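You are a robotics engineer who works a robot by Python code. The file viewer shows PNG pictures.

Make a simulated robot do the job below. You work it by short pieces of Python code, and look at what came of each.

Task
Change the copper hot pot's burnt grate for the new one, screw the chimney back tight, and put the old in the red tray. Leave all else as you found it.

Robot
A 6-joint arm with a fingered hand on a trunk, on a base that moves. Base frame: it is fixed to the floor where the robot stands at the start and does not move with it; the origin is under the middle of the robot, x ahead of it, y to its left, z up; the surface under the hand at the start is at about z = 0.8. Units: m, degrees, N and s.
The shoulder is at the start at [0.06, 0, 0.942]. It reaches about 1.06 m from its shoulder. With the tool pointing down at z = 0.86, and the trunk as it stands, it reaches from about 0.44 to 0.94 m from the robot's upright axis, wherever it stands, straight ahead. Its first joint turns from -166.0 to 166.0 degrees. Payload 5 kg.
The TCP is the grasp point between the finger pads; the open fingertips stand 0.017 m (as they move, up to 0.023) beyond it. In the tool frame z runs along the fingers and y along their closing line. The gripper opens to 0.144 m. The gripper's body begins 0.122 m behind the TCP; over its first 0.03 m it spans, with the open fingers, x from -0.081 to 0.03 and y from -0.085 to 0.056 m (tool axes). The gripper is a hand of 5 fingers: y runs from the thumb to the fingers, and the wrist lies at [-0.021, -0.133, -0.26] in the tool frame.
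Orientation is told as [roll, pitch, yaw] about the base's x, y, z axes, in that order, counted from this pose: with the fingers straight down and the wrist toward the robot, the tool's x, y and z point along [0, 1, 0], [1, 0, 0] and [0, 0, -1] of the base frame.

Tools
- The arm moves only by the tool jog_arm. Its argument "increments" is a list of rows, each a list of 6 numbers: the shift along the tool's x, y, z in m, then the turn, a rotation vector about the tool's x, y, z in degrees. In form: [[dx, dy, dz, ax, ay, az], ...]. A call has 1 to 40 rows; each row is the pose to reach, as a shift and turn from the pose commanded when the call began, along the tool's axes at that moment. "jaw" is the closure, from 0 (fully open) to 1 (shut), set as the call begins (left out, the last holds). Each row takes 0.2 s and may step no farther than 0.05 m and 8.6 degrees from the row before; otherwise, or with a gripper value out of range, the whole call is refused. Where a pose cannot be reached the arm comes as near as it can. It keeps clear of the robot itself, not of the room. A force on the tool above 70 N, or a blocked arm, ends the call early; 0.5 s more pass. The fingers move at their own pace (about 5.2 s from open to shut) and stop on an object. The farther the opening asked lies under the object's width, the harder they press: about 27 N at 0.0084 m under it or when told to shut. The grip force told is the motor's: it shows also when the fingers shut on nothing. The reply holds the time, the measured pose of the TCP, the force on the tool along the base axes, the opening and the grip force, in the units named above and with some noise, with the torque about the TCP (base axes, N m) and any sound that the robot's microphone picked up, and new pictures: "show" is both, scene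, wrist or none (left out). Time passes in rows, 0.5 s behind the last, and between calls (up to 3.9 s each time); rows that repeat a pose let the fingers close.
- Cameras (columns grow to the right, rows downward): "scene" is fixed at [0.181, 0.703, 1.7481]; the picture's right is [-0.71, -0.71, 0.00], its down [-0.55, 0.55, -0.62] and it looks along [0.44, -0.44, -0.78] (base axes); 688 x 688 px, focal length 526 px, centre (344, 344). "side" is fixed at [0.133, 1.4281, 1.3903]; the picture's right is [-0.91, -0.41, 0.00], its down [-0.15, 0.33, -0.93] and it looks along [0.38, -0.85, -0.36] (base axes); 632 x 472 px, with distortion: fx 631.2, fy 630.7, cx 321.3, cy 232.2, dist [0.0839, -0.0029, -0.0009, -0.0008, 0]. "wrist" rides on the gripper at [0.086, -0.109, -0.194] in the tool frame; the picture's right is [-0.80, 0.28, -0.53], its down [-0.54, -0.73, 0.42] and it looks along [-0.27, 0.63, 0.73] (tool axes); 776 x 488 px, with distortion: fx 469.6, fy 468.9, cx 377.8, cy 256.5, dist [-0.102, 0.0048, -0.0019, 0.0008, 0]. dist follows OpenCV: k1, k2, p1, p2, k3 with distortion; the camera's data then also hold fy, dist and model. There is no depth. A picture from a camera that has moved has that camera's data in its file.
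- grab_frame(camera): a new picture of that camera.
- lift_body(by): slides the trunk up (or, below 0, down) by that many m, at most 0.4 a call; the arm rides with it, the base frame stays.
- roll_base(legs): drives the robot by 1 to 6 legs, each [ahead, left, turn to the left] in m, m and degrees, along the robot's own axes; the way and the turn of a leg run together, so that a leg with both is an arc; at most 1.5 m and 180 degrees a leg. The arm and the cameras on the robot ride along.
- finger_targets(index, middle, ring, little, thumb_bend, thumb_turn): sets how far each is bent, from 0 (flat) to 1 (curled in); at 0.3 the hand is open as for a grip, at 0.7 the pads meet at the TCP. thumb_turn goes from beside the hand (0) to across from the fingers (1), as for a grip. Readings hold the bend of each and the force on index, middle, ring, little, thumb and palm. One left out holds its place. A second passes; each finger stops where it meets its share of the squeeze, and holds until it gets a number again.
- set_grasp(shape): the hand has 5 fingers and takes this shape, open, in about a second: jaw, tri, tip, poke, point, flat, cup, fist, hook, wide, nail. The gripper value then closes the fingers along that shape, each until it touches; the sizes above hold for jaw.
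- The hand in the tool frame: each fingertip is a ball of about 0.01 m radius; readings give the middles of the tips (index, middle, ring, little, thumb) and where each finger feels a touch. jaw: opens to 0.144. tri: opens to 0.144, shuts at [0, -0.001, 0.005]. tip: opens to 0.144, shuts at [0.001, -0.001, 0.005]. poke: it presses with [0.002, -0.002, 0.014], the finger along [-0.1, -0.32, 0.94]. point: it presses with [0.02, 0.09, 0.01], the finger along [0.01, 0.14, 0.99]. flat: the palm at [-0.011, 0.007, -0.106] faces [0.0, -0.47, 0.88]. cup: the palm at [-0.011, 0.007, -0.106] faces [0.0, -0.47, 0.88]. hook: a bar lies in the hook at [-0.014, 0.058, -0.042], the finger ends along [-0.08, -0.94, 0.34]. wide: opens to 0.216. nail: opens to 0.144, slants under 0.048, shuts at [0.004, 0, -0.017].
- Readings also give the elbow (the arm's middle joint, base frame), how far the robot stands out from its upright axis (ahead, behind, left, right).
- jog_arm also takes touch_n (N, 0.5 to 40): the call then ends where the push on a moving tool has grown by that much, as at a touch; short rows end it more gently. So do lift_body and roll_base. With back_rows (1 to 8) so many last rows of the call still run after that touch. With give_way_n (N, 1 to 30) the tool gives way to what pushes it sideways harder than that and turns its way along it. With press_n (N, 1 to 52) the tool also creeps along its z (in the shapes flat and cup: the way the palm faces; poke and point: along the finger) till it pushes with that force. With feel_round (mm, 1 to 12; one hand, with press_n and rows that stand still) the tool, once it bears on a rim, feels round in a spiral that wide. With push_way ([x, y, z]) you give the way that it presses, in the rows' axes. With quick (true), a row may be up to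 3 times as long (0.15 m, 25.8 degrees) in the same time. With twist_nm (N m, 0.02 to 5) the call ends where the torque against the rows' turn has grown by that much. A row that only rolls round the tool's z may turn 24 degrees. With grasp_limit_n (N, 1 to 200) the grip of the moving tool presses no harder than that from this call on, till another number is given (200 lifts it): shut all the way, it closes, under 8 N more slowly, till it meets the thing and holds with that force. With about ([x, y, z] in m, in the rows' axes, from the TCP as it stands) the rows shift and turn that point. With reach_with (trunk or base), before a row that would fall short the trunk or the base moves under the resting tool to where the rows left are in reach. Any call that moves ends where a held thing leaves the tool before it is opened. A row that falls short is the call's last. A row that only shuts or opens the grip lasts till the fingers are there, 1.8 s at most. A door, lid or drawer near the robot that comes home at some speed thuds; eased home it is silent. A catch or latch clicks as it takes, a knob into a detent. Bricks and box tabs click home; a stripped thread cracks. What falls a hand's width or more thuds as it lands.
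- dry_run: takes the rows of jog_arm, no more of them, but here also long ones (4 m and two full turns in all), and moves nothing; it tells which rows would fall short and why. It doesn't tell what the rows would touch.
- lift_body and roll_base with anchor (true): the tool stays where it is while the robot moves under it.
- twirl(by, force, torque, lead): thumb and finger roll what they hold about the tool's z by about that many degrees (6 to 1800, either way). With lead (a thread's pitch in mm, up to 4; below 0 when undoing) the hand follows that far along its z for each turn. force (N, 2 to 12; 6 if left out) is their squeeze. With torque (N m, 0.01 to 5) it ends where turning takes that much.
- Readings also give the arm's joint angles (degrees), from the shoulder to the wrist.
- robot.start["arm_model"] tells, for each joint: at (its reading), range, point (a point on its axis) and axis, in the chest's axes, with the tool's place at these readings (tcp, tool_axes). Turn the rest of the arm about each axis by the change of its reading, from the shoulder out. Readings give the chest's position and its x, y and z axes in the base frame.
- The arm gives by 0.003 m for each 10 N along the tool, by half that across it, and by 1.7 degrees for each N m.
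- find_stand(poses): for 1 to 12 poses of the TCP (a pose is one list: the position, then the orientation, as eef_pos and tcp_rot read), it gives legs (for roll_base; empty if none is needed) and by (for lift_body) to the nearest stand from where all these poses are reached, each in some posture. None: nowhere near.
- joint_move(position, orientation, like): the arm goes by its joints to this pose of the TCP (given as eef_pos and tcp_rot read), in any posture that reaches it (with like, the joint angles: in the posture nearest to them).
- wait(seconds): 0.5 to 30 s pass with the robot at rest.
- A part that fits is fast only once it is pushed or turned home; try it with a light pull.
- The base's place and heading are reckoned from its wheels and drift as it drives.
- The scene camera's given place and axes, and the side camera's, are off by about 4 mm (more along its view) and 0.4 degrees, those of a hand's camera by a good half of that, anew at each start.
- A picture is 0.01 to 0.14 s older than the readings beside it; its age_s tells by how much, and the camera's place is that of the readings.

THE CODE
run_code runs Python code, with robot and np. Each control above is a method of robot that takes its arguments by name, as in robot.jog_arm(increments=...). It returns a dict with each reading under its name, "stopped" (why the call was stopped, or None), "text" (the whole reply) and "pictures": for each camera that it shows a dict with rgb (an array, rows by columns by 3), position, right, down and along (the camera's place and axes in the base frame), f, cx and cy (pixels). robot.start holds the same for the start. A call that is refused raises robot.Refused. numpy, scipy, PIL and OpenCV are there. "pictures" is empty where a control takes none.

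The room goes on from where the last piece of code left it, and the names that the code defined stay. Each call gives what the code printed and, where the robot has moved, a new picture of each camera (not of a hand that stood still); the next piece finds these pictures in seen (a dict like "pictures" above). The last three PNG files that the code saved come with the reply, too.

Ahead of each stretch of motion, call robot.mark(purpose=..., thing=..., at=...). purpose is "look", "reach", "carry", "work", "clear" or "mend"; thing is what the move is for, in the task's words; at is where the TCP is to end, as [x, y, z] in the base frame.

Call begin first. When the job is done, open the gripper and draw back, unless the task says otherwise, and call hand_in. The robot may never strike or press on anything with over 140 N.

Request:
begin()

```text
The code runs in /workdir/runs/start0.
t: 0.0
eef_pos: [0.3681, -0.2615, 1.0302]
tcp_rot: [0.1, 0.0, -0.1]
wrist_force: [0.0, 0.1, -0.5]
wrist_torque: [0.02, -0.02, 0.02]
width: 0.1438
grip_force: 0.1
shape: jaw
bend: [0.3, 0.3, 0.3, 0.3, 0.3, 0.97]
finger forces: [0.0, 0.0, 0.0, 0.1, 0.0, 0.0]
fingertips: [[0.0091, 0.081, 0.0056], [-0.0165, 0.0817, 0.006], [-0.0392, 0.0833, -0.0005], [-0.0602, 0.0793, -0.0257], [0.0, -0.0832, 0.0033]]
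joint angles: [58.4, -19.3, 0.0, 114.4, 11.1, 79.5, -89.4]
elbow: [0.0182, 0.0672, 1.289]
trunk travel left (down, up): [-0.351, 0.239]
robot x, y, heading: [-0.002, 0.0035, 0.2]
stands out: [0.476, 0.319, 0.319, 0.35]
chest position: [-0.0004, 0.0005, 0.9418]
chest axes: [[1.0, 0.0, -0.0001], [0.0, 1.0, 0.0001], [0.0001, -0.0001, 1.0]]
at 0 s; pictures: scene, wrist, side
```

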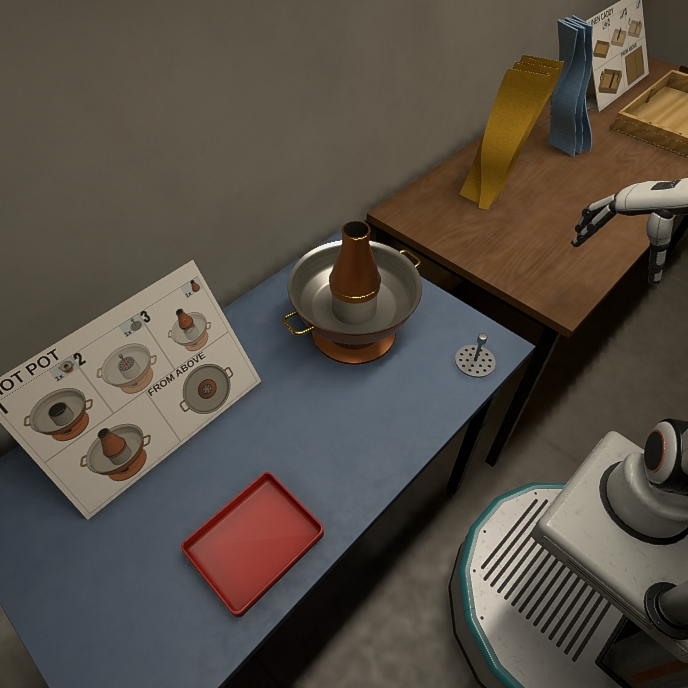

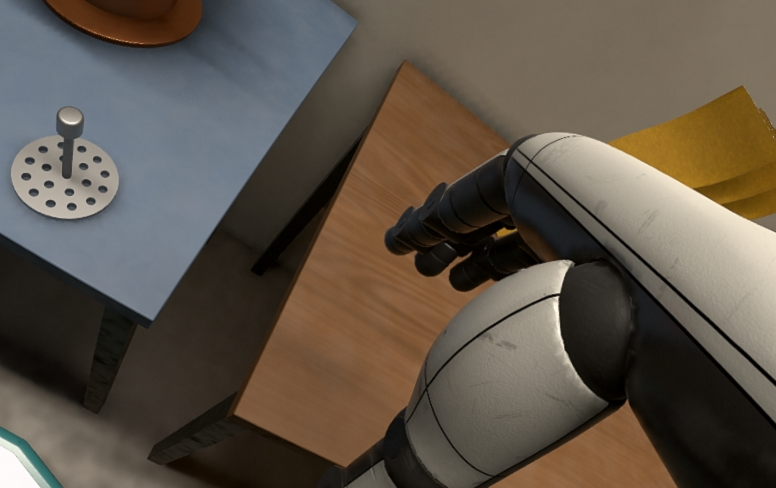

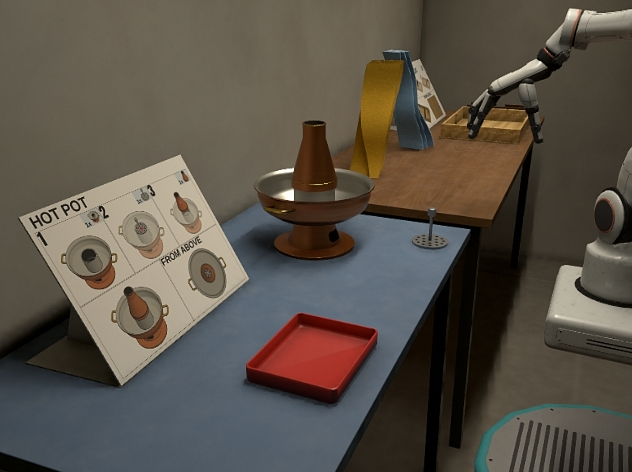

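```python
import numpy as np, cv2
from PIL import Image
print(robot.start.keys())
print(robot.start['arm_model'])
P=robot.start['pictures']
for k,v in P.items():
    print(k,{a:b for a,b in v.items() if a!='rgb'})
def crop(img,box,s,name):
    im=Image.fromarray(img).crop(box); im=im.resize((im.width*s,im.height*s),Image.LANCZOS); im.save(name)
crop(P['scene']['rgb'],(270,200,520,400),5,'a.png')
crop(P['scene']['rgb'],(0,250,270,530),4,'b.png')
crop(P['side']['rgb'],(240,100,470,280),5,'c.png')
```

```text
dict_keys(['stopped', 'text', 't', 'eef_pos', 'tcp_rot', 'wrist_force', 'wrist_torque', 'width', 'grip_force', 'shape', 'bend', 'finger forces', 'fingertips', 'joint angles', 'elbow', 'trunk travel left (down, up)', 'robot x, y, heading', 'stands out', 'chest position', 'chest axes', 'pictures', 'arm_model'])
{'at': [58.35, -19.26, 0.0, 114.43, 11.14, 79.53, -89.41], 'range': [[-164.0, 164.0], [-84.0, 118.0], [0.0, 0.0], [2.0, 147.0], [-164.0, 164.0], [-164.0, 164.0], [-172.0, 172.0]], 'point': [[0.06, 0.0001, -0.1714], [0.0599, 0.0001, 0.0002], [0.0416, 0.0299, 0.1004], [0.0181, 0.068, 0.3471], [0.0886, -0.0463, 0.3742], [0.2343, -0.2829, 0.3491], [0.2765, -0.2829, 0.2932]], 'axis': [[0.0001, -0.0001, -1.0], [0.8513, 0.5247, 0.0], [0.0, 0.0, 0.0], [0.8513, 0.5247, 0.0], [0.5226, -0.8478, -0.09], [0.9925, 0.0089, 0.1217], [0.6018, 0.0, -0.7986]], 'slides': [False, False, False, False, False, False, False], 'tcp': [0.3677, -0.2616, 0.0889], 'tool_axes': [[0.0, 1.0, 0.0], [1.0, 0.0, 0.0], [0.0, 0.0, -1.0]]}
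scene {'position': array([0.181 , 0.703 , 1.7481]), 'right': array([-0.7083, -0.7059,  0.    ]), 'down': array([-0.5514,  0.5533, -0.6243]), 'along': array([ 0.4407, -0.4422, -0.7812]), 'f': 526.5, 'cx': 344.0, 'cy': 344.0, 'age_s': 0.096}
wrist {'position': array([ 0.2584, -0.1759,  1.2241]), 'right': array([ 0.2839, -0.7966,  0.5338]), 'down': array([-0.7257, -0.5423, -0.4233]), 'along': array([ 0.6266, -0.2672, -0.732 ]), 'f': 469.6, 'cx': 377.8, 'cy': 256.5, 'fy': 468.9, 'dist': array([-0.102 ,  0.0048, -0.0019,  0.0008,  0.    ]), 'model': 'radial', 'age_s': 0.04}
side {'position': array([0.133 , 1.4281, 1.3903]), 'right': array([-0.9119, -0.4105,  0.    ]), 'down': array([-0.1482,  0.3293, -0.9325]), 'along': array([ 0.3828, -0.8503, -0.3611]), 'f': 631.2, 'cx': 321.3, 'cy': 232.2, 'fy': 630.7, 'dist': array([ 0.0839, -0.0029, -0.0009, -0.0008,  0.    ]), 'model': 'radial', 'age_s': 0.089}
at 0 s; pictures: a.png, b.png, c.png
```

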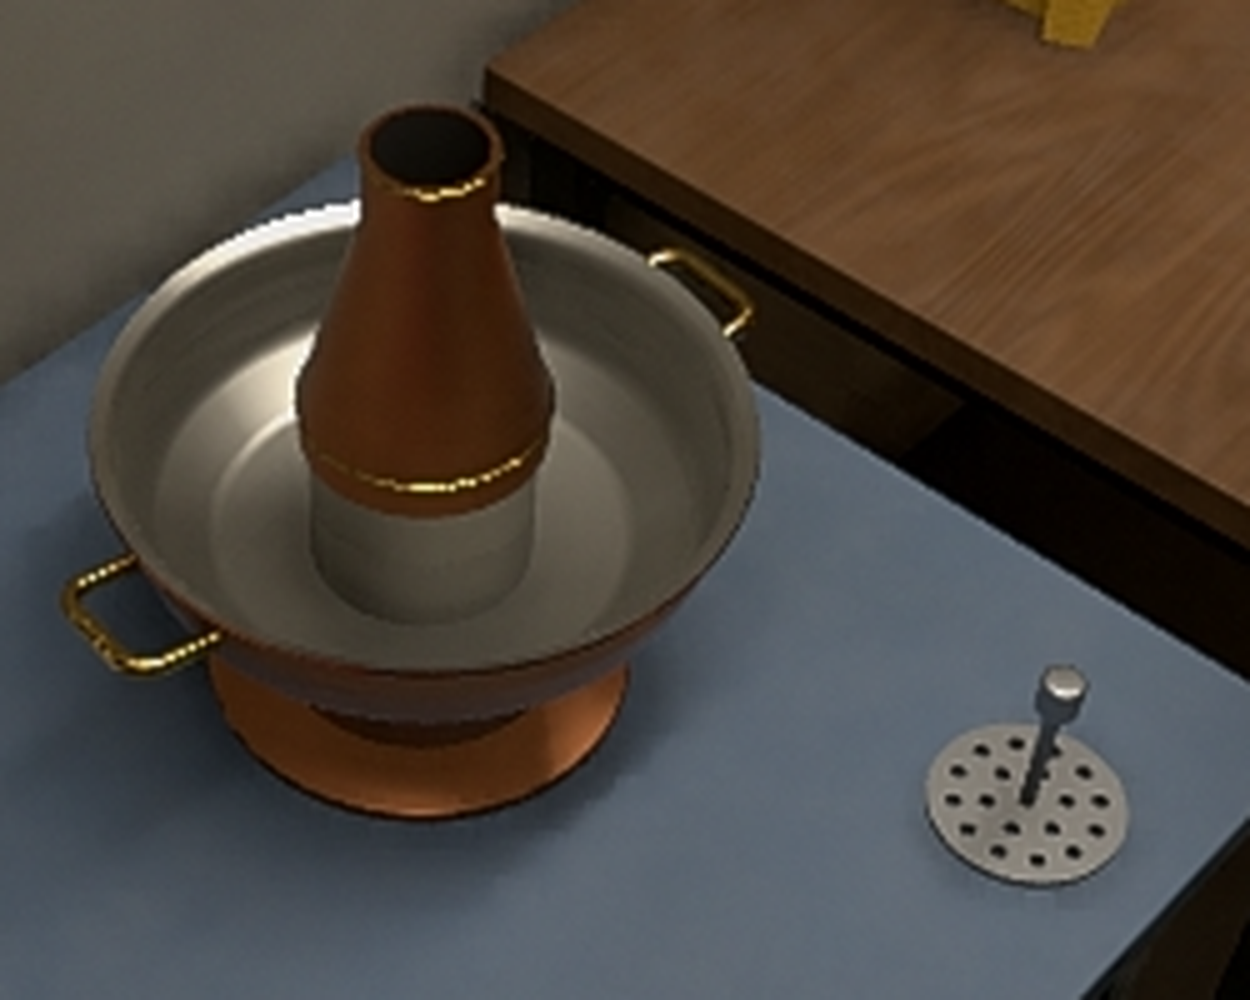

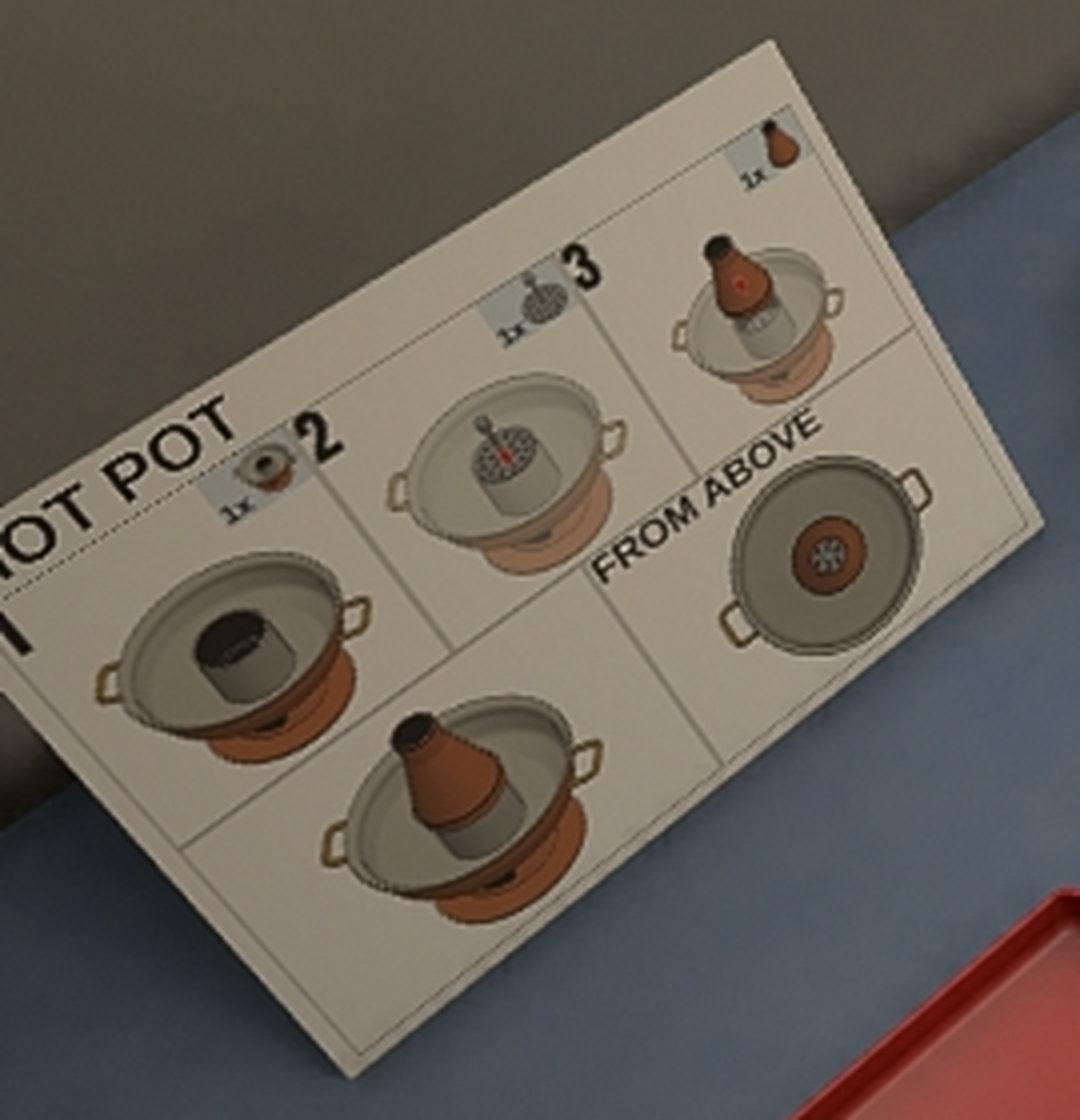

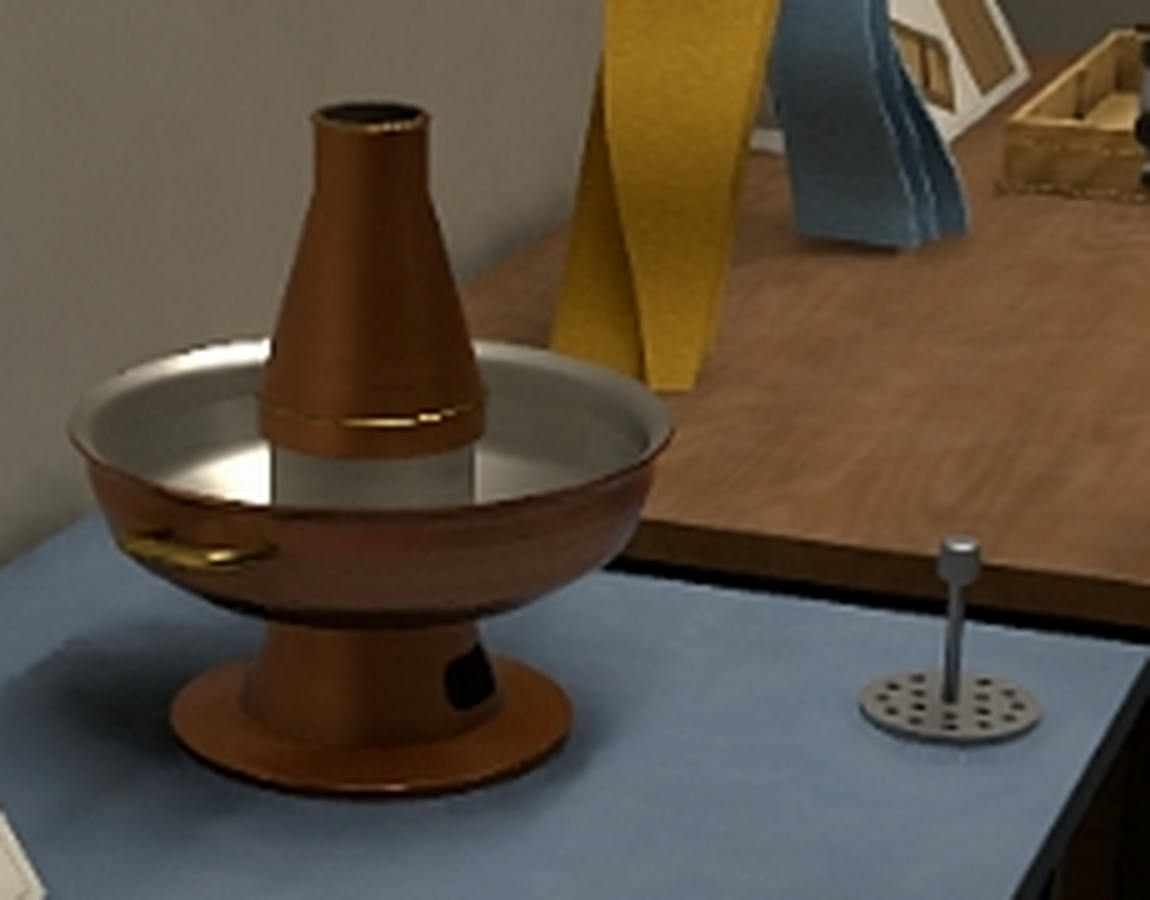

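```python
from scipy.optimize import least_squares
from scipy.spatial.transform import Rotation as Rot
def K(c): return np.array([[c['f'],0,c['cx']],[0,c.get('fy',c['f']),c['cy']],[0,0,1.]])
def ray(c,uv):
    d=np.array(c.get('dist',np.zeros(5)),float)
    n=cv2.undistortPoints(np.array([[uv]],float),K(c),d)[0,0]
    v=n[0]*np.array(c['right'])+n[1]*np.array(c['down'])+np.array(c['along'])
    return np.array(c['position']),v/np.linalg.norm(v)
def proj(c,X):
    X=np.atleast_2d(X)-c['position']
    Y=np.stack([X@c['right'],X@c['down'],X@c['along']],1)
    d=np.array(c.get('dist',np.zeros(5)),float)
    return cv2.projectPoints(Y,np.zeros(3),np.zeros(3),K(c),d)[0][:,0]
def tri(obs):
    A=np.zeros((3,3));b=np.zeros(3)
    for c,uv in obs:
        o,v=ray(c,uv);M=np.eye(3)-np.outer(v,v);A+=M;b+=M@o
    X=np.linalg.solve(A,b)
    return X,[np.round(proj(c,X)[0]-uv,1) for c,uv in obs]
def onz(c,uv,z):
    o,v=ray(c,uv);return o+v*(z-o[2])/v[2]
np.set_printoptions(precision=4,suppress=True)
S,W,D=P['scene'],P['wrist'],P['side']
a=lambda x,y:(270+x/5-.5,200+y/5-.5)
c_=lambda x,y:(240+x/5-.5,100+y/5-.5)
print('chim top',tri([(S,a(430,150)),(D,c_(372,116))]))
print('grate ctr',tri([(S,a(1028,802)),(D,c_(951,704)),(W,(65.5,176))]))
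print('knob top',tri([(S,a(1065,683)),(D,c_(960,543)),(W,(70,116))]))
print('foot ctr',tri([(S,a(421,665)),(D,c_(371,718))]))
print('rim ctr',tri([(S,a(425,435)),(D,c_(371,425))]))
print('table corner',tri([(S,(534,346)),(D,(470,230)),(W,(152,321))]))
crop(W['rgb'],(0,0,240,240),5,'a.png')
crop(D['rgb'],(10,150,260,400),5,'b.png')
```

```text
chim top (array([0.735 , 0.1215, 1.0993]), [array([-2. , -1.5]), array([1.9, 1. ])])
grate ctr (array([ 0.483 , -0.0141,  0.8006]), [array([-1.8, -3.4]), array([1.3, 1.2]), array([-4.8,  2.3])])
knob top (array([ 0.4837, -0.014 ,  0.8851]), [array([-1.9, -3.7]), array([1.4, 1.2]), array([-5.8,  2.6])])
foot ctr (array([0.7302, 0.129 , 0.8048]), [array([-2.8, -1.9]), array([3. , 1.2])])
rim ctr (array([0.7314, 0.1272, 0.9537]), [array([-2.7, -1.9]), array([2.7, 1.2])])
table corner (array([ 0.4123, -0.1531,  0.79  ]), [array([-1.3, -3.3]), array([1.2, 1.3]), array([-4.5,  1.9])])
at 0 s; pictures: a.png, b.png
```

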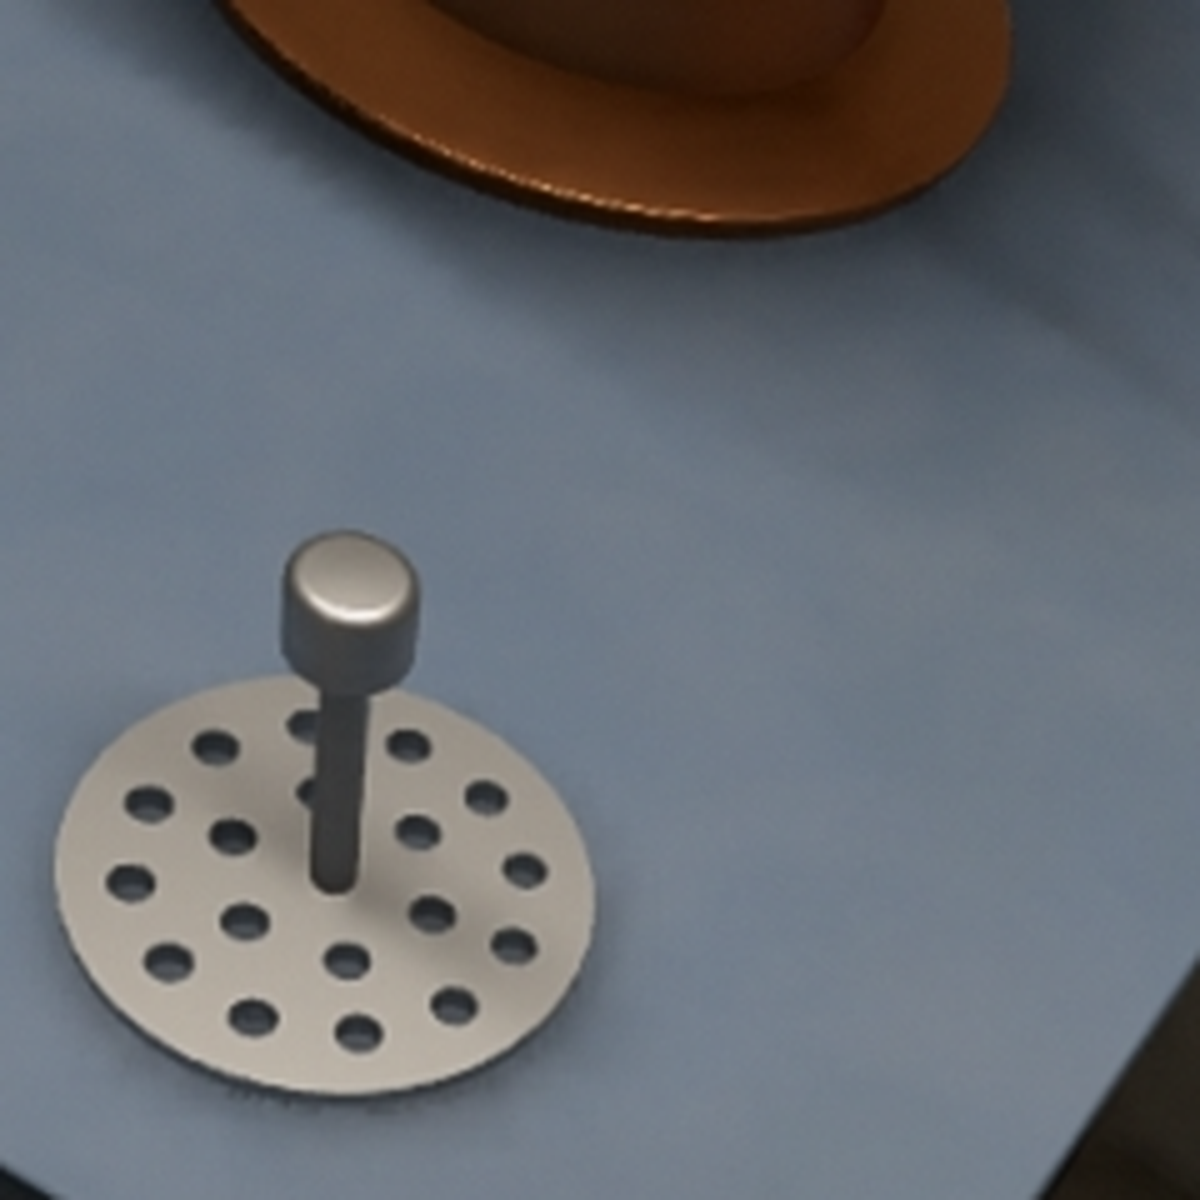

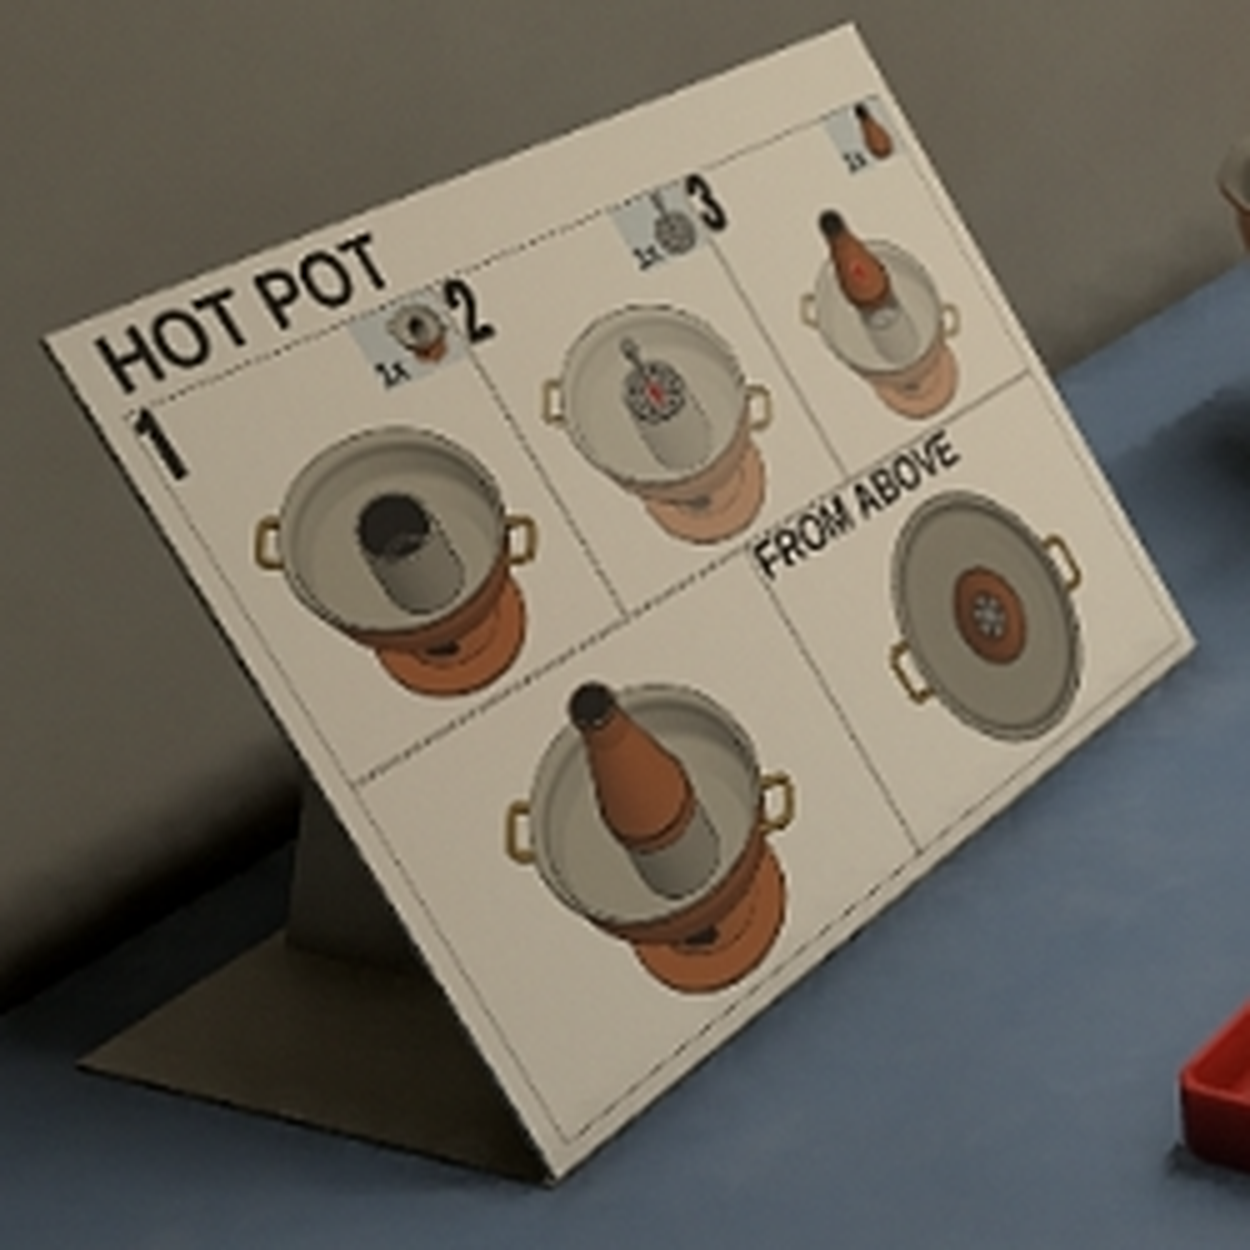

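```python
pts={'card_tr':((193,260),(180.5,154)),'card_br':((260.5,380.5),(249,278.5)),'card_bl':((88,519),(121,386.5)),
'tray1':((268,472),(300,312.5)),'tray2':((325,531),(378,329)),'tray3':((238,615),(337,392)),'tray4':((180,547),(245,366)),
'yel_top':((563,62),(403,61)),'brown_corner':((571,331),(492,220))}
for k,(u,v) in pts.items(): print(k,tri([(S,u),(D,v)]))
print('far corner',onz(W,(357,22),0.797),'back edge',onz(S,(240,298),.797),onz(S,(0,457),.797),'front',onz(S,(220,686),.797))
AM=robot.start['arm_model']
q0=np.array(AM['at']);PT=np.array(AM['point']);AX=np.array(AM['axis']);RG=np.array(AM['range'])
R0=np.array([[0,1,0],[1,0,0],[0,0,-1.]]).T
idx=[0,1,3,4,5,6]
def fk(q,all=False):
    R=np.eye(3);t=np.zeros(3);ps=[]
    for i in idx:
        ps.append(R@PT[i]+t)
        Ri=Rot.from_rotvec(AX[i]/np.linalg.norm(AX[i])*np.radians(q[i]-q0[i])).as_matrix()
        t=t+R@(PT[i]-Ri@PT[i]);R=R@Ri
    p=R@np.array(AM['tcp'])+t
    return (p,R@R0,ps) if all else (p,R@R0)
def Rof(rpy): return Rot.from_euler('xyz',rpy,degrees=True).as_matrix()@R0
def ik(p,R,qs,chest):
    def f(x):
        q=q0.copy();q[idx]=x;pp,RR=fk(q)
        return np.r_[(pp+chest-p),0.3*Rot.from_matrix(RR@R.T).as_rotvec()]
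    r=least_squares(f,np.clip(qs[idx],RG[idx,0]+.01,RG[idx,1]-.01),bounds=(RG[idx,0],RG[idx,1]))
    q=q0.copy();q[idx]=r.x;return q,np.linalg.norm(r.fun)
for dz in (0,0.1,0.2):
    ch=np.array([0,0,0.942+dz]);print('dz',dz)
    qm,e=ik(np.array([.733,.124,1.085]),Rof([0,0,0]),np.array([-10,10,0,70,0,80,0.]),ch)
    for sg in (-1,1):
        q=qm
        for y in range(0,150,20):
            q,e=ik(np.array([.733,.124,1.085]),Rof([0,0,sg*y]),q,ch);print(sg*y,q.round(0),round(e,4))
```

```text
card_tr (array([0.9231, 0.3738, 1.0633]), [array([-2.2, -1.6]), array([2.1, 1.4])])
card_br (array([0.7747, 0.37  , 0.8058]), [array([-1.8, -1.3]), array([2., 1.])])
card_bl (array([0.761 , 0.7857, 0.8028]), [array([-2. , -1.2]), array([2.4, 1.2])])
tray1 (array([0.5885, 0.5013, 0.8298]), [array([-2.1, -1.5]), array([2.4, 1. ])])
tray2 (array([0.4344, 0.5028, 0.8323]), [array([-2.9, -2.3]), array([3.5, 1.1])])
tray3 (array([0.4355, 0.6909, 0.8245]), [array([-1.7, -1.4]), array([2.2, 0.8])])
tray4 (array([0.5891, 0.6963, 0.831 ]), [array([-2.4, -1.7]), array([2.9, 1.3])])
yel_top (array([ 0.773 , -0.6677,  1.1561]), [array([-1.9, -1.2]), array([1.6, 0.6])])
brown_corner (array([ 0.3704, -0.2399,  0.7981]), [array([-1.8, -1. ]), array([1.8, 0.3])])
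far corner [ 1.0385 -0.1387  0.797 ] back edge [1.004  0.2434 0.797 ] [0.9969 0.8462 0.797 ] front [0.3808 0.7699 0.797 ]
dz 0
0 [-11.  18.   0.  67. -27.  69.  -7.] 0.0
-20 [-15.  20.   0.  64. -45.  78.  17.] 0.0
-40 [-19.  26.   0.  55. -60.  95.  31.] 0.0
-60 [-21.  37.   0.  38. -77. 120.  33.] 0.0
-80 [ -22.   53.    0.   12. -107.  155.   17.] 0.0151
-100 [ -22.   49.    0.   21. -113.  164.   29.] 0.0488
-120 [ -20.   44.    0.   31. -106.  164.   51.] 0.0869
-140 [-17.  41.   0.  36. -95. 164.  73.] 0.1192
0 [-11.  18.   0.  67. -27.  69.  -7.] 0.0
20 [ -6.  19.   0.  65. -10.  71. -36.] 0.0
40 [ -2.  25.   0.  57.  -0.  82. -64.] 0.0
60 [  0.  35.   0.  41.   0. 102. -89.] 0.0
80 [   1.   52.    0.   12.   -9.  131. -115.] 0.011
100 [   1.   53.    0.   12.  -16.  144. -140.] 0.0421
120 [  -0.   53.    0.   13.  -32.  161. -172.] 0.0721
140 [  -4.   44.    0.   30.  -24.  144. -172.] 0.1211
dz 0.1
0 [-11.  16.   0.  82. -23.  52.   1.] 0.0
-20 [-15.  18.   0.  80. -43.  62.  29.] 0.0
-40 [-19.  24.   0.  73. -57.  79.  46.] 0.0
-60 [-21.  32.   0.  61. -67. 100.  54.] 0.0
-80 [-22.  43.   0.  42. -81. 126.  52.] 0.0
-100 [ -21.   57.    0.   19. -111.  164.   33.] 0.0133
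-120 [ -19.   52.    0.   29. -103.  164.   54.] 0.0496
-140 [-17.  49.   0.  35. -93. 164.  75.] 0.0802
0 [-11.  16.   0.  82. -23.  52.   1.] 0.0
20 [ -6.  18.   0.  80.  -3.  54. -34.] 0.0
40 [ -2.  23.   0.  74.   9.  65. -65.] 0.0
60 [  0.  30.   0.  63.  10.  83. -91.] 0.0
80 [   1.   42.    0.   45.    3.  106. -114.] 0.0
100 [   0.   61.    0.   12.  -15.  141. -142.] 0.0079
120 [  -1.   61.    0.   12.  -30.  157. -172.] 0.0378
140 [  -5.   49.    0.   34.  -23.  138. -172.] 0.091
dz 0.2
0 [-11.  19.   0.  93. -22.  37.   9.] 0.0
-20 [-15.  21.   0.  90. -44.  48.  42.] 0.0
-40 [-19.  26.   0.  83. -56.  66.  59.] 0.0
-60 [-21.  33.   0.  73. -64.  86.  68.] 0.0
-80 [-22.  42.   0.  58. -71. 108.  71.] 0.0
-100 [-21.  55.   0.  36. -84. 137.  65.] 0.0
-120 [ -19.   62.    0.   24. -102.  164.   56.] 0.0201
-140 [-17.  59.   0.  30. -92. 164.  77.] 0.0485
0 [-11.  19.   0.  93. -22.  37.   9.] 0.0
20 [ -6.  21.   0.  91.   5.  39. -34.] 0.0
40 [ -2.  25.   0.  85.  18.  52. -69.] 0.0
60 [  0.  32.   0.  74.  18.  70. -95.] 0.0
80 [   1.   41.    0.   60.   11.   90. -116.] 0.0
100 [   0.   53.    0.   40.   -2.  115. -138.] 0.0
120 [  -1.   68.    0.   12.  -26.  149. -169.] 0.0129
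140 [  -5.   55.    0.   36.  -21.  131. -172.] 0.0676
at 0 s; pictures: none, as the robot has not moved
```

```python
ch=np.array([0,0,1.142])
for nm,p,ys in (('grate',[.483,-.014,.875],(-60,-45,-30,0,30,45,60,90)),('grate up',[.483,-.014,1.08],(-45,0,45,60)),('tray',[.512,.598,.88],(0,30,50,70,90)),('park',[.52,.3,.93],(0,30,60,90)),('tube',[.733,.124,.96],(-45,0,30,45,60,80)),('high',[.733,.124,1.17],(-90,-80,0,80,90))):
    for y in ys:
        az=np.degrees(np.arctan2(p[1],p[0]))
        q,e=ik(np.array(p),Rof([0,0,y]),np.array([-az,20,0,90,-20+.5*(y-az),50,-(y-az)]),ch);print(nm,y,q.round(0),round(e,4))
print(robot.find_stand(poses=[[.733,.124,1.085,0,0,-90],[.733,.124,1.085,0,0,90],[.733,.124,1.16,0,0,90],[.483,-.014,.875,0,0,45],[.512,.598,.88,0,0,45],[.733,.124,.96,0,0,45]])['text'])
```

```text
grate -60 [-15.  13.   0. 138. -79.  45. 121.] 0.0
grate -45 [-12.  10.   0. 143. -92.  35. 123.] 0.0
grate -30 [  -7.    8.    0.  147. -110.   25.  129.] 0.0
grate 0 [  7.   7.   0. 147. -19. -13.  20.] 0.0039
grate 30 [  17.   12.    0.  141.   81.   30. -138.] 0.0
grate 45 [  20.   15.    0.  136.   62.   40. -139.] 0.0
grate 60 [  21.   19.    0.  129.   47.   50. -144.] 0.0
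grate 90 [  18.   26.    0.  117.   24.   68. -157.] 0.0
grate up -45 [-12. -16.   0. 134. -57.  57.  66.] 0.0
grate up 0 [  7. -22.   0. 138.   1.  32. -22.] 0.0
grate up 45 [  20.   -9.    0.  127.   26.   62. -105.] 0.0
grate up 60 [  21.   -3.    0.  121.   21.   74. -121.] 0.0
tray 0 [-61.  50.   0.  74. -61.  54.  77.] 0.0
tray 30 [-56.  44.   0.  85. -50.  26.  55.] 0.0
tray 50 [-52.  44.   0.  85.  -8.  16.   1.] 0.0
tray 70 [-48.  46.   0.  81.  32.  25. -61.] 0.0
tray 90 [-44.  51.   0.  73.  33.  44. -89.] 0.0
park 0 [-40.  15.   0. 124. -73.  29.  90.] 0.0
park 30 [-31.  13.   0. 126. -13.   4.  11.] 0.0
park 60 [ -23.   17.    0.  121.   57.   28. -100.] 0.0
park 90 [ -19.   25.    0.  109.   38.   54. -123.] 0.0
tube -45 [-20.  35.   0.  88. -61.  58.  78.] 0.0
tube 0 [-11.  28.   0. 100. -27.  20.  25.] 0.0
tube 30 [ -4.  30.   0.  95.  31.  29. -64.] 0.0
tube 45 [ -1.  34.   0.  89.  33.  42. -86.] 0.0
tube 60 [   0.   39.    0.   82.   29.   57. -102.] 0.0
tube 80 [   1.   46.    0.   69.   19.   77. -121.] 0.0
high -90 [-22.  51.   0.  31. -91. 141.  48.] 0.0
high -80 [-22.  43.   0.  45. -79. 123.  56.] 0.0
high 0 [-11.  17.   0.  84. -23.  50.   2.] 0.0
high 80 [   1.   41.    0.   48.    4.  103. -114.] 0.0
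high 90 [   1.   48.    0.   36.   -2.  117. -126.] 0.0
legs: [[0.15, 0.15, 0.0]]
by: 0.2
at 0 s; pictures: scene, wrist, side
```

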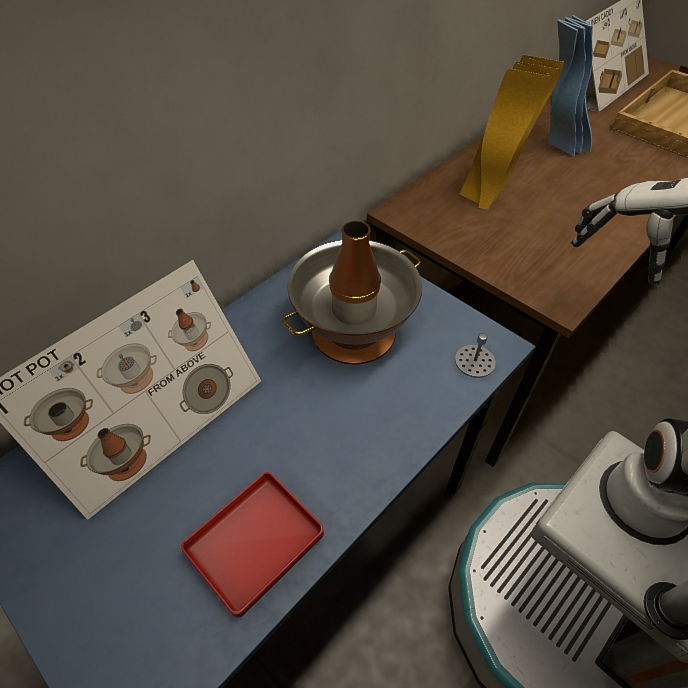

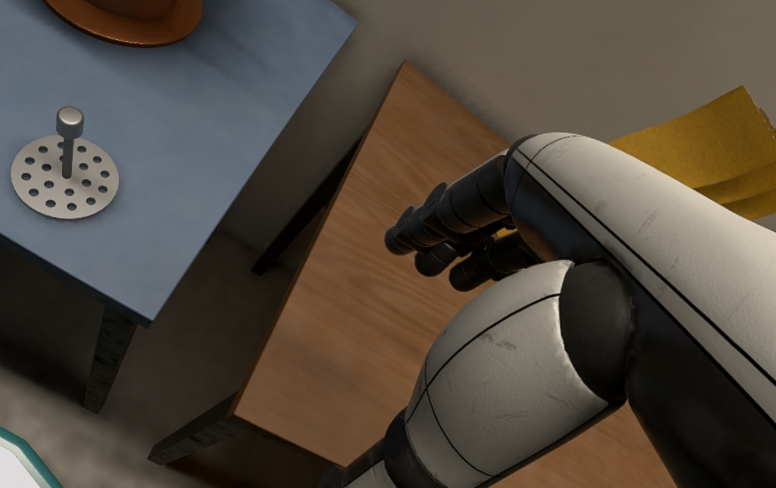

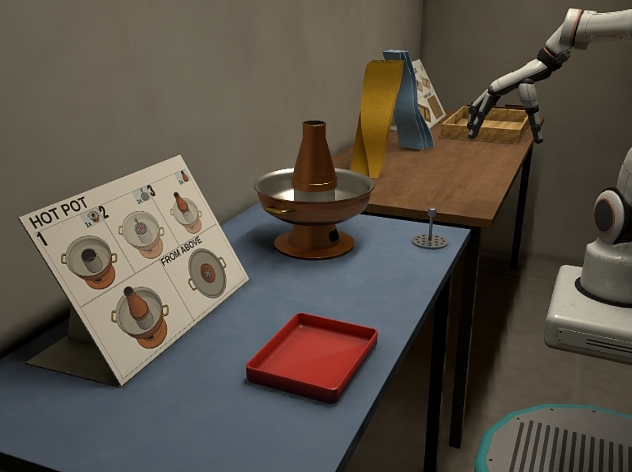

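```python
class St: pass
st=St(); st.p=np.array([0.3677,-0.2616,1.0307]); st.R=Rof([0,0,0]); st.log=[]
def yaw_of(R): return Rot.from_matrix(R@R0.T).as_euler('xyz',degrees=True)
def rows_of(poses):
    return [list(map(float,np.r_[st.R.T@(p-st.p),Rot.from_matrix(st.R.T@R).as_rotvec(degrees=True)])) for p,R in poses]
def PP(x,y,z,yaw): return (np.array([x,y,z],float),Rof([0,0,yaw]))
seq=[(.6,0,1.2,-30),(.733,.124,1.15,-85),(.733,.124,1.085,-85),(.733,.124,1.085,0),(.733,.124,1.085,90),(.733,.124,1.17,85),(.52,.3,1.17,60),(.52,.3,.93,60),(.52,.3,1.05,60),(.733,.124,.96,50),(.733,.124,1.1,50),(.512,.598,.88,60)]
print(robot.dry_run(increments=rows_of([PP(x,y,z-.2,w) for x,y,z,w in seq]))['text'])
seq=[(.55,.2,1.1,45),(.483,-.014,.95,45),(.483,-.014,.875,45),(.483,-.014,1.08,45),(.733,.124,1.08,45)]
print(robot.dry_run(increments=rows_of([PP(x,y,z-.2,w) for x,y,z,w in seq]))['text'])
```

```text
would fall short: row 1, 2, 3, 4 (row 1: the arm would meet the robot's body; short by 0.251 m and 22.0 degrees; another posture of the arm reaches the last pose; with reach_with the robot looks for a place from which the rows are in reach)
fingertips at the last pose, as now bent (base frame): [[0.545, 0.673, 0.675], [0.567, 0.661, 0.674], [0.587, 0.65, 0.68], [0.605, 0.637, 0.706], [0.471, 0.526, 0.677]]
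would fall short: row 1, 2 (row 1: the arm would meet the robot's body; short by 0.403 m and 36.0 degrees; another posture of the arm reaches the last pose; with reach_with the robot looks for a place from which the rows are in reach)
fingertips at the last pose, as now bent (base frame): [[0.784, 0.188, 0.875], [0.802, 0.171, 0.874], [0.819, 0.155, 0.88], [0.833, 0.137, 0.906], [0.674, 0.065, 0.877]]
at 0 s; pictures: scene, wrist, side
```

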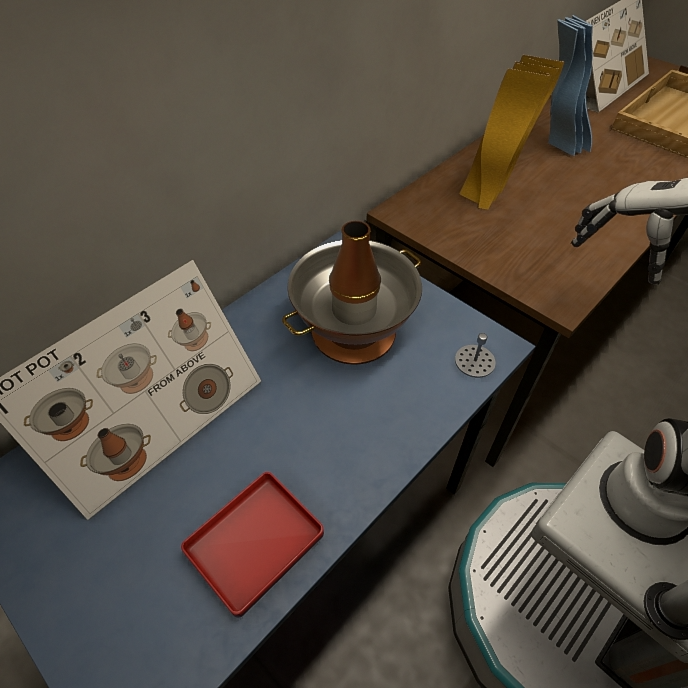

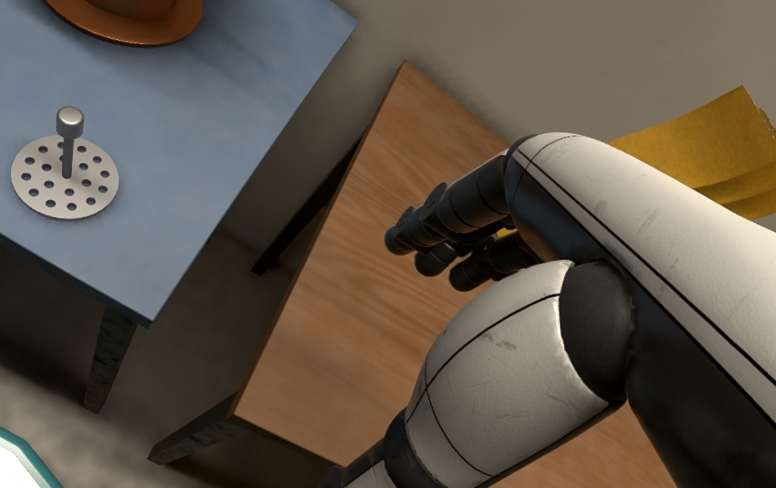

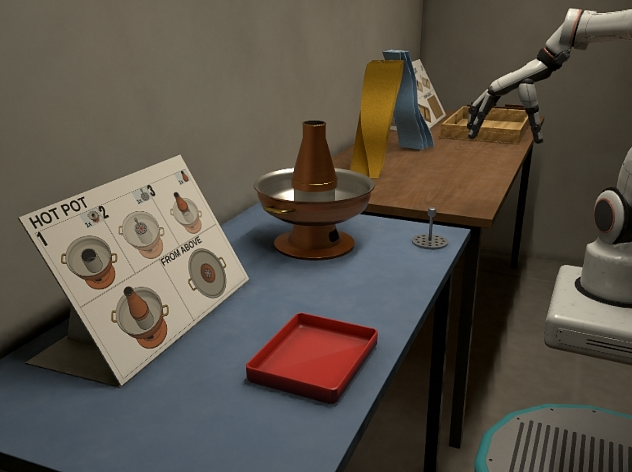

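```python
def dr(seq,dz=0):
    print(robot.dry_run(increments=rows_of([PP(x,y,z-dz,w) for x,y,z,w in seq]))['text'].split('fingertips')[0])
pre=[(.55,-.22,1.22,-5),(.67,-.05,1.2,-30),(.733,.124,1.15,-85)]
dr(pre,.2)
dr(pre+[(.733,.124,1.085,-90),(.733,.124,1.085,0),(.733,.124,1.085,90),(.733,.124,1.17,85),(.55,.33,1.17,60),(.55,.33,.93,60),(.55,.33,1.05,60),(.733,.124,.96,50),(.733,.124,1.1,50),(.512,.598,.88,60)],.2)
for w in (30,45,60,75):
    dr(pre[:2]+[(.6,.2,1.1,45),(.483,-.014,.95,w),(.483,-.014,.875,w),(.483,-.014,1.0,w),(.53,0,1.08,w),(.733,.124,1.08,w)],.2)
```

```text
every row is in reach

every row is in reach

every row is in reach

every row is in reach

every row is in reach

every row is in reach
at 0 s; pictures: scene, wrist, side
```

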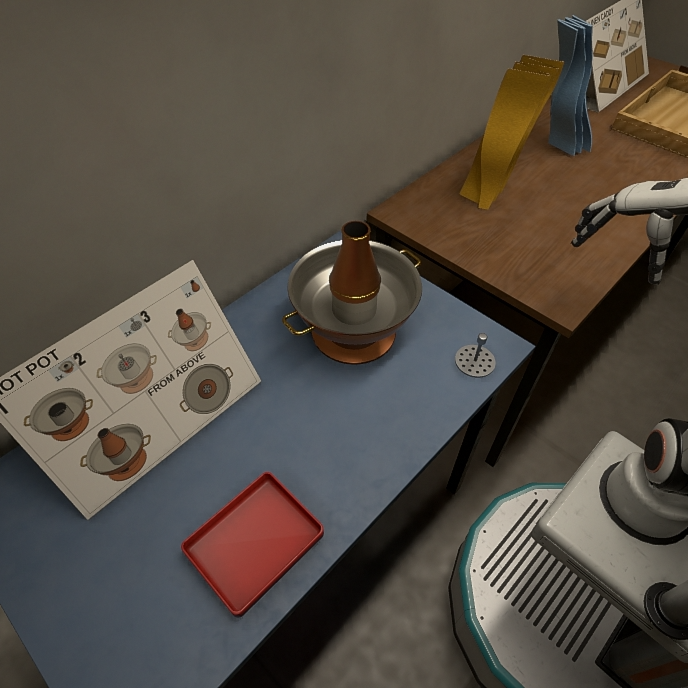

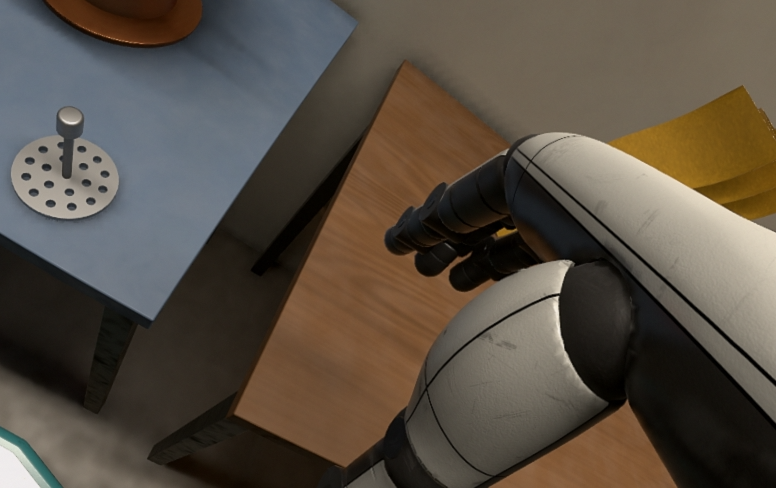

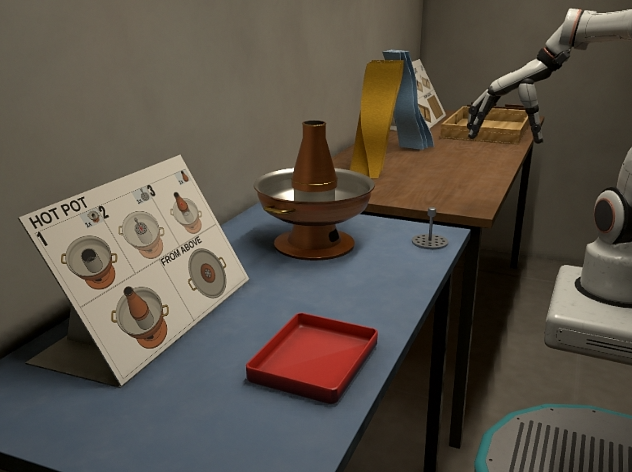

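```python
from scipy.interpolate import BSpline
def cur4(): return np.r_[st.p,yaw_of(st.R)[2]]
def path(wps,v=0.04,w=7.5,ease=3,start=None):
    """smooth curve with the waypoints as control points (x,y,z,yaw), eased at both ends"""
    C=np.array([cur4() if start is None else start]+[np.array(x,float) for x in wps]);n=len(C);k=min(2,n-1)
    kn=np.r_[[0]*k,np.linspace(0,1,n-k+1),[1]*k];X=BSpline(kn,C,k)(np.linspace(0,1,800))
    d=np.diff(X,axis=0);s=np.r_[0,np.cumsum(np.maximum(np.linalg.norm(d[:,:3],axis=1)/v,abs(d[:,3])/w)+1e-12)]
    N=1
    while True:
        i=np.arange(1,N+1);sp=np.minimum(1,np.minimum(i,N+1-i)/(ease+0.))
        if sp.sum()>=s[-1]:break
        N+=1
    ss=np.cumsum(sp)/sp.sum()*s[-1]
    return [np.array([np.interp(u,s,X[:,j]) for j in range(4)]) for u in ss]
def brief(r):
    for k in ('t','stopped','eef_pos','tcp_rot','wrist_force','wrist_torque','width','grip_force','finger forces'): print(k,r.get(k),end=' | ')
    print()
def go(p4,full=False,**kw):
    poses=[PP(*x) if len(x)==4 else x for x in p4]
    r=robot.jog_arm(increments=rows_of(poses),**kw)
    if r['stopped'] is None: st.p,st.R=poses[-1][0].copy(),poses[-1][1].copy()
    else: st.p,st.R=np.array(r['eef_pos']),Rof(r['tcp_rot'])
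    st.log.append(r);st.r=r
    print(r['text']) if full else brief(r)
    return r
def snap(cam): return robot.grab_frame(camera=cam)['pictures'][cam]
WP=[W]
robot.mark(purpose='reach',thing='chimney',at=[0.733,0.124,1.085])
r=robot.lift_body(by=0.2);brief(r)
st.p=st.p+[0,0,.2]
r=robot.set_grasp(shape='tri');print(r['text'])
WP.append(snap('wrist'));S1=snap('scene');D1=snap('side')
p=path([(.60,-.24,1.23,-8),(.733,.10,1.21,-70),(.733,.124,1.15,-85)]);print(len(p))
r=go(p,jaw=0.3,full=True)
```

```text
t 2.8 | stopped None | eef_pos [0.3669, -0.2625, 1.2288] | tcp_rot [0.2, 0.0, -0.1] | wrist_force [0.4, 0.8, 0.6] | wrist_torque [-0.01, 0.02, 0.0] | width 0.1438 | grip_force 0.1 | finger forces [0.0, 0.0, 0.0, 0.0, 0.0, 0.1] | 
t: 3.7
eef_pos: [0.3667, -0.262, 1.2292]
tcp_rot: [0.1, 0.0, -0.2]
wrist_force: [0.6, -0.2, -0.1]
wrist_torque: [0.01, 0.02, -0.01]
width: 0.1421
grip_force: 0.0
shape: tri
bend: [0.31, 0.3, 0.93, 0.93, 0.31, 0.97]
finger forces: [0.1, 0.1, 0.0, 0.0, 0.0, 0.0]
fingertips: [[0.0118, 0.0808, 0.0048], [-0.0134, 0.0823, 0.0059], [-0.0353, -0.0105, -0.074], [-0.052, -0.0121, -0.0807], [0.0, -0.0832, 0.0033]]
joint angles: [58.4, -19.3, 0.0, 114.5, 11.2, 79.4, -89.4]
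elbow: [0.0168, 0.0695, 1.491]
trunk travel left (down, up): [-0.551, 0.039]
robot x, y, heading: [-0.002, 0.0035, 0.2]
stands out: [0.475, 0.319, 0.319, 0.351]
chest position: [-0.0, 0.0004, 1.1421]
chest axes: [[1.0, 0.0, 0.0], [0.0, 1.0, 0.0001], [0.0, -0.0001, 1.0]]
18
t: 8.5
eef_pos: [0.7328, 0.1214, 1.1523]
tcp_rot: [0.2, 0.3, -84.9]
wrist_force: [-0.1, 0.9, -0.9]
wrist_torque: [-0.02, 0.02, -0.02]
width: 0.1001
grip_force: 0.0
shape: tri
bend: [0.42, 0.42, 0.95, 0.96, 0.43, 0.99]
finger forces: [0.0, 0.1, 0.0, 0.1, 0.1, 0.0]
fingertips: [[0.0118, 0.0599, 0.0065], [-0.0126, 0.0603, 0.0059], [-0.0351, -0.0102, -0.0781], [-0.0524, -0.0121, -0.0869], [-0.0005, -0.0606, 0.0039]]
joint angles: [-21.5, 44.2, 0.0, 45.0, -79.6, 124.9, 59.0]
elbow: [0.3177, 0.1001, 1.369]
joints allow a turn about the tool's z of: [10.0, -180.0]
trunk travel left (down, up): [-0.551, 0.039]
robot x, y, heading: [-0.002, 0.0035, 0.2]
stands out: [0.825, 0.319, 0.319, 0.319]
chest position: [0.0022, 0.0006, 1.1413]
chest axes: [[1.0, 0.0, -0.0015], [0.0, 1.0, -0.0009], [0.0015, 0.0009, 1.0]]
at 9 s; pictures: scene, wrist, side
```

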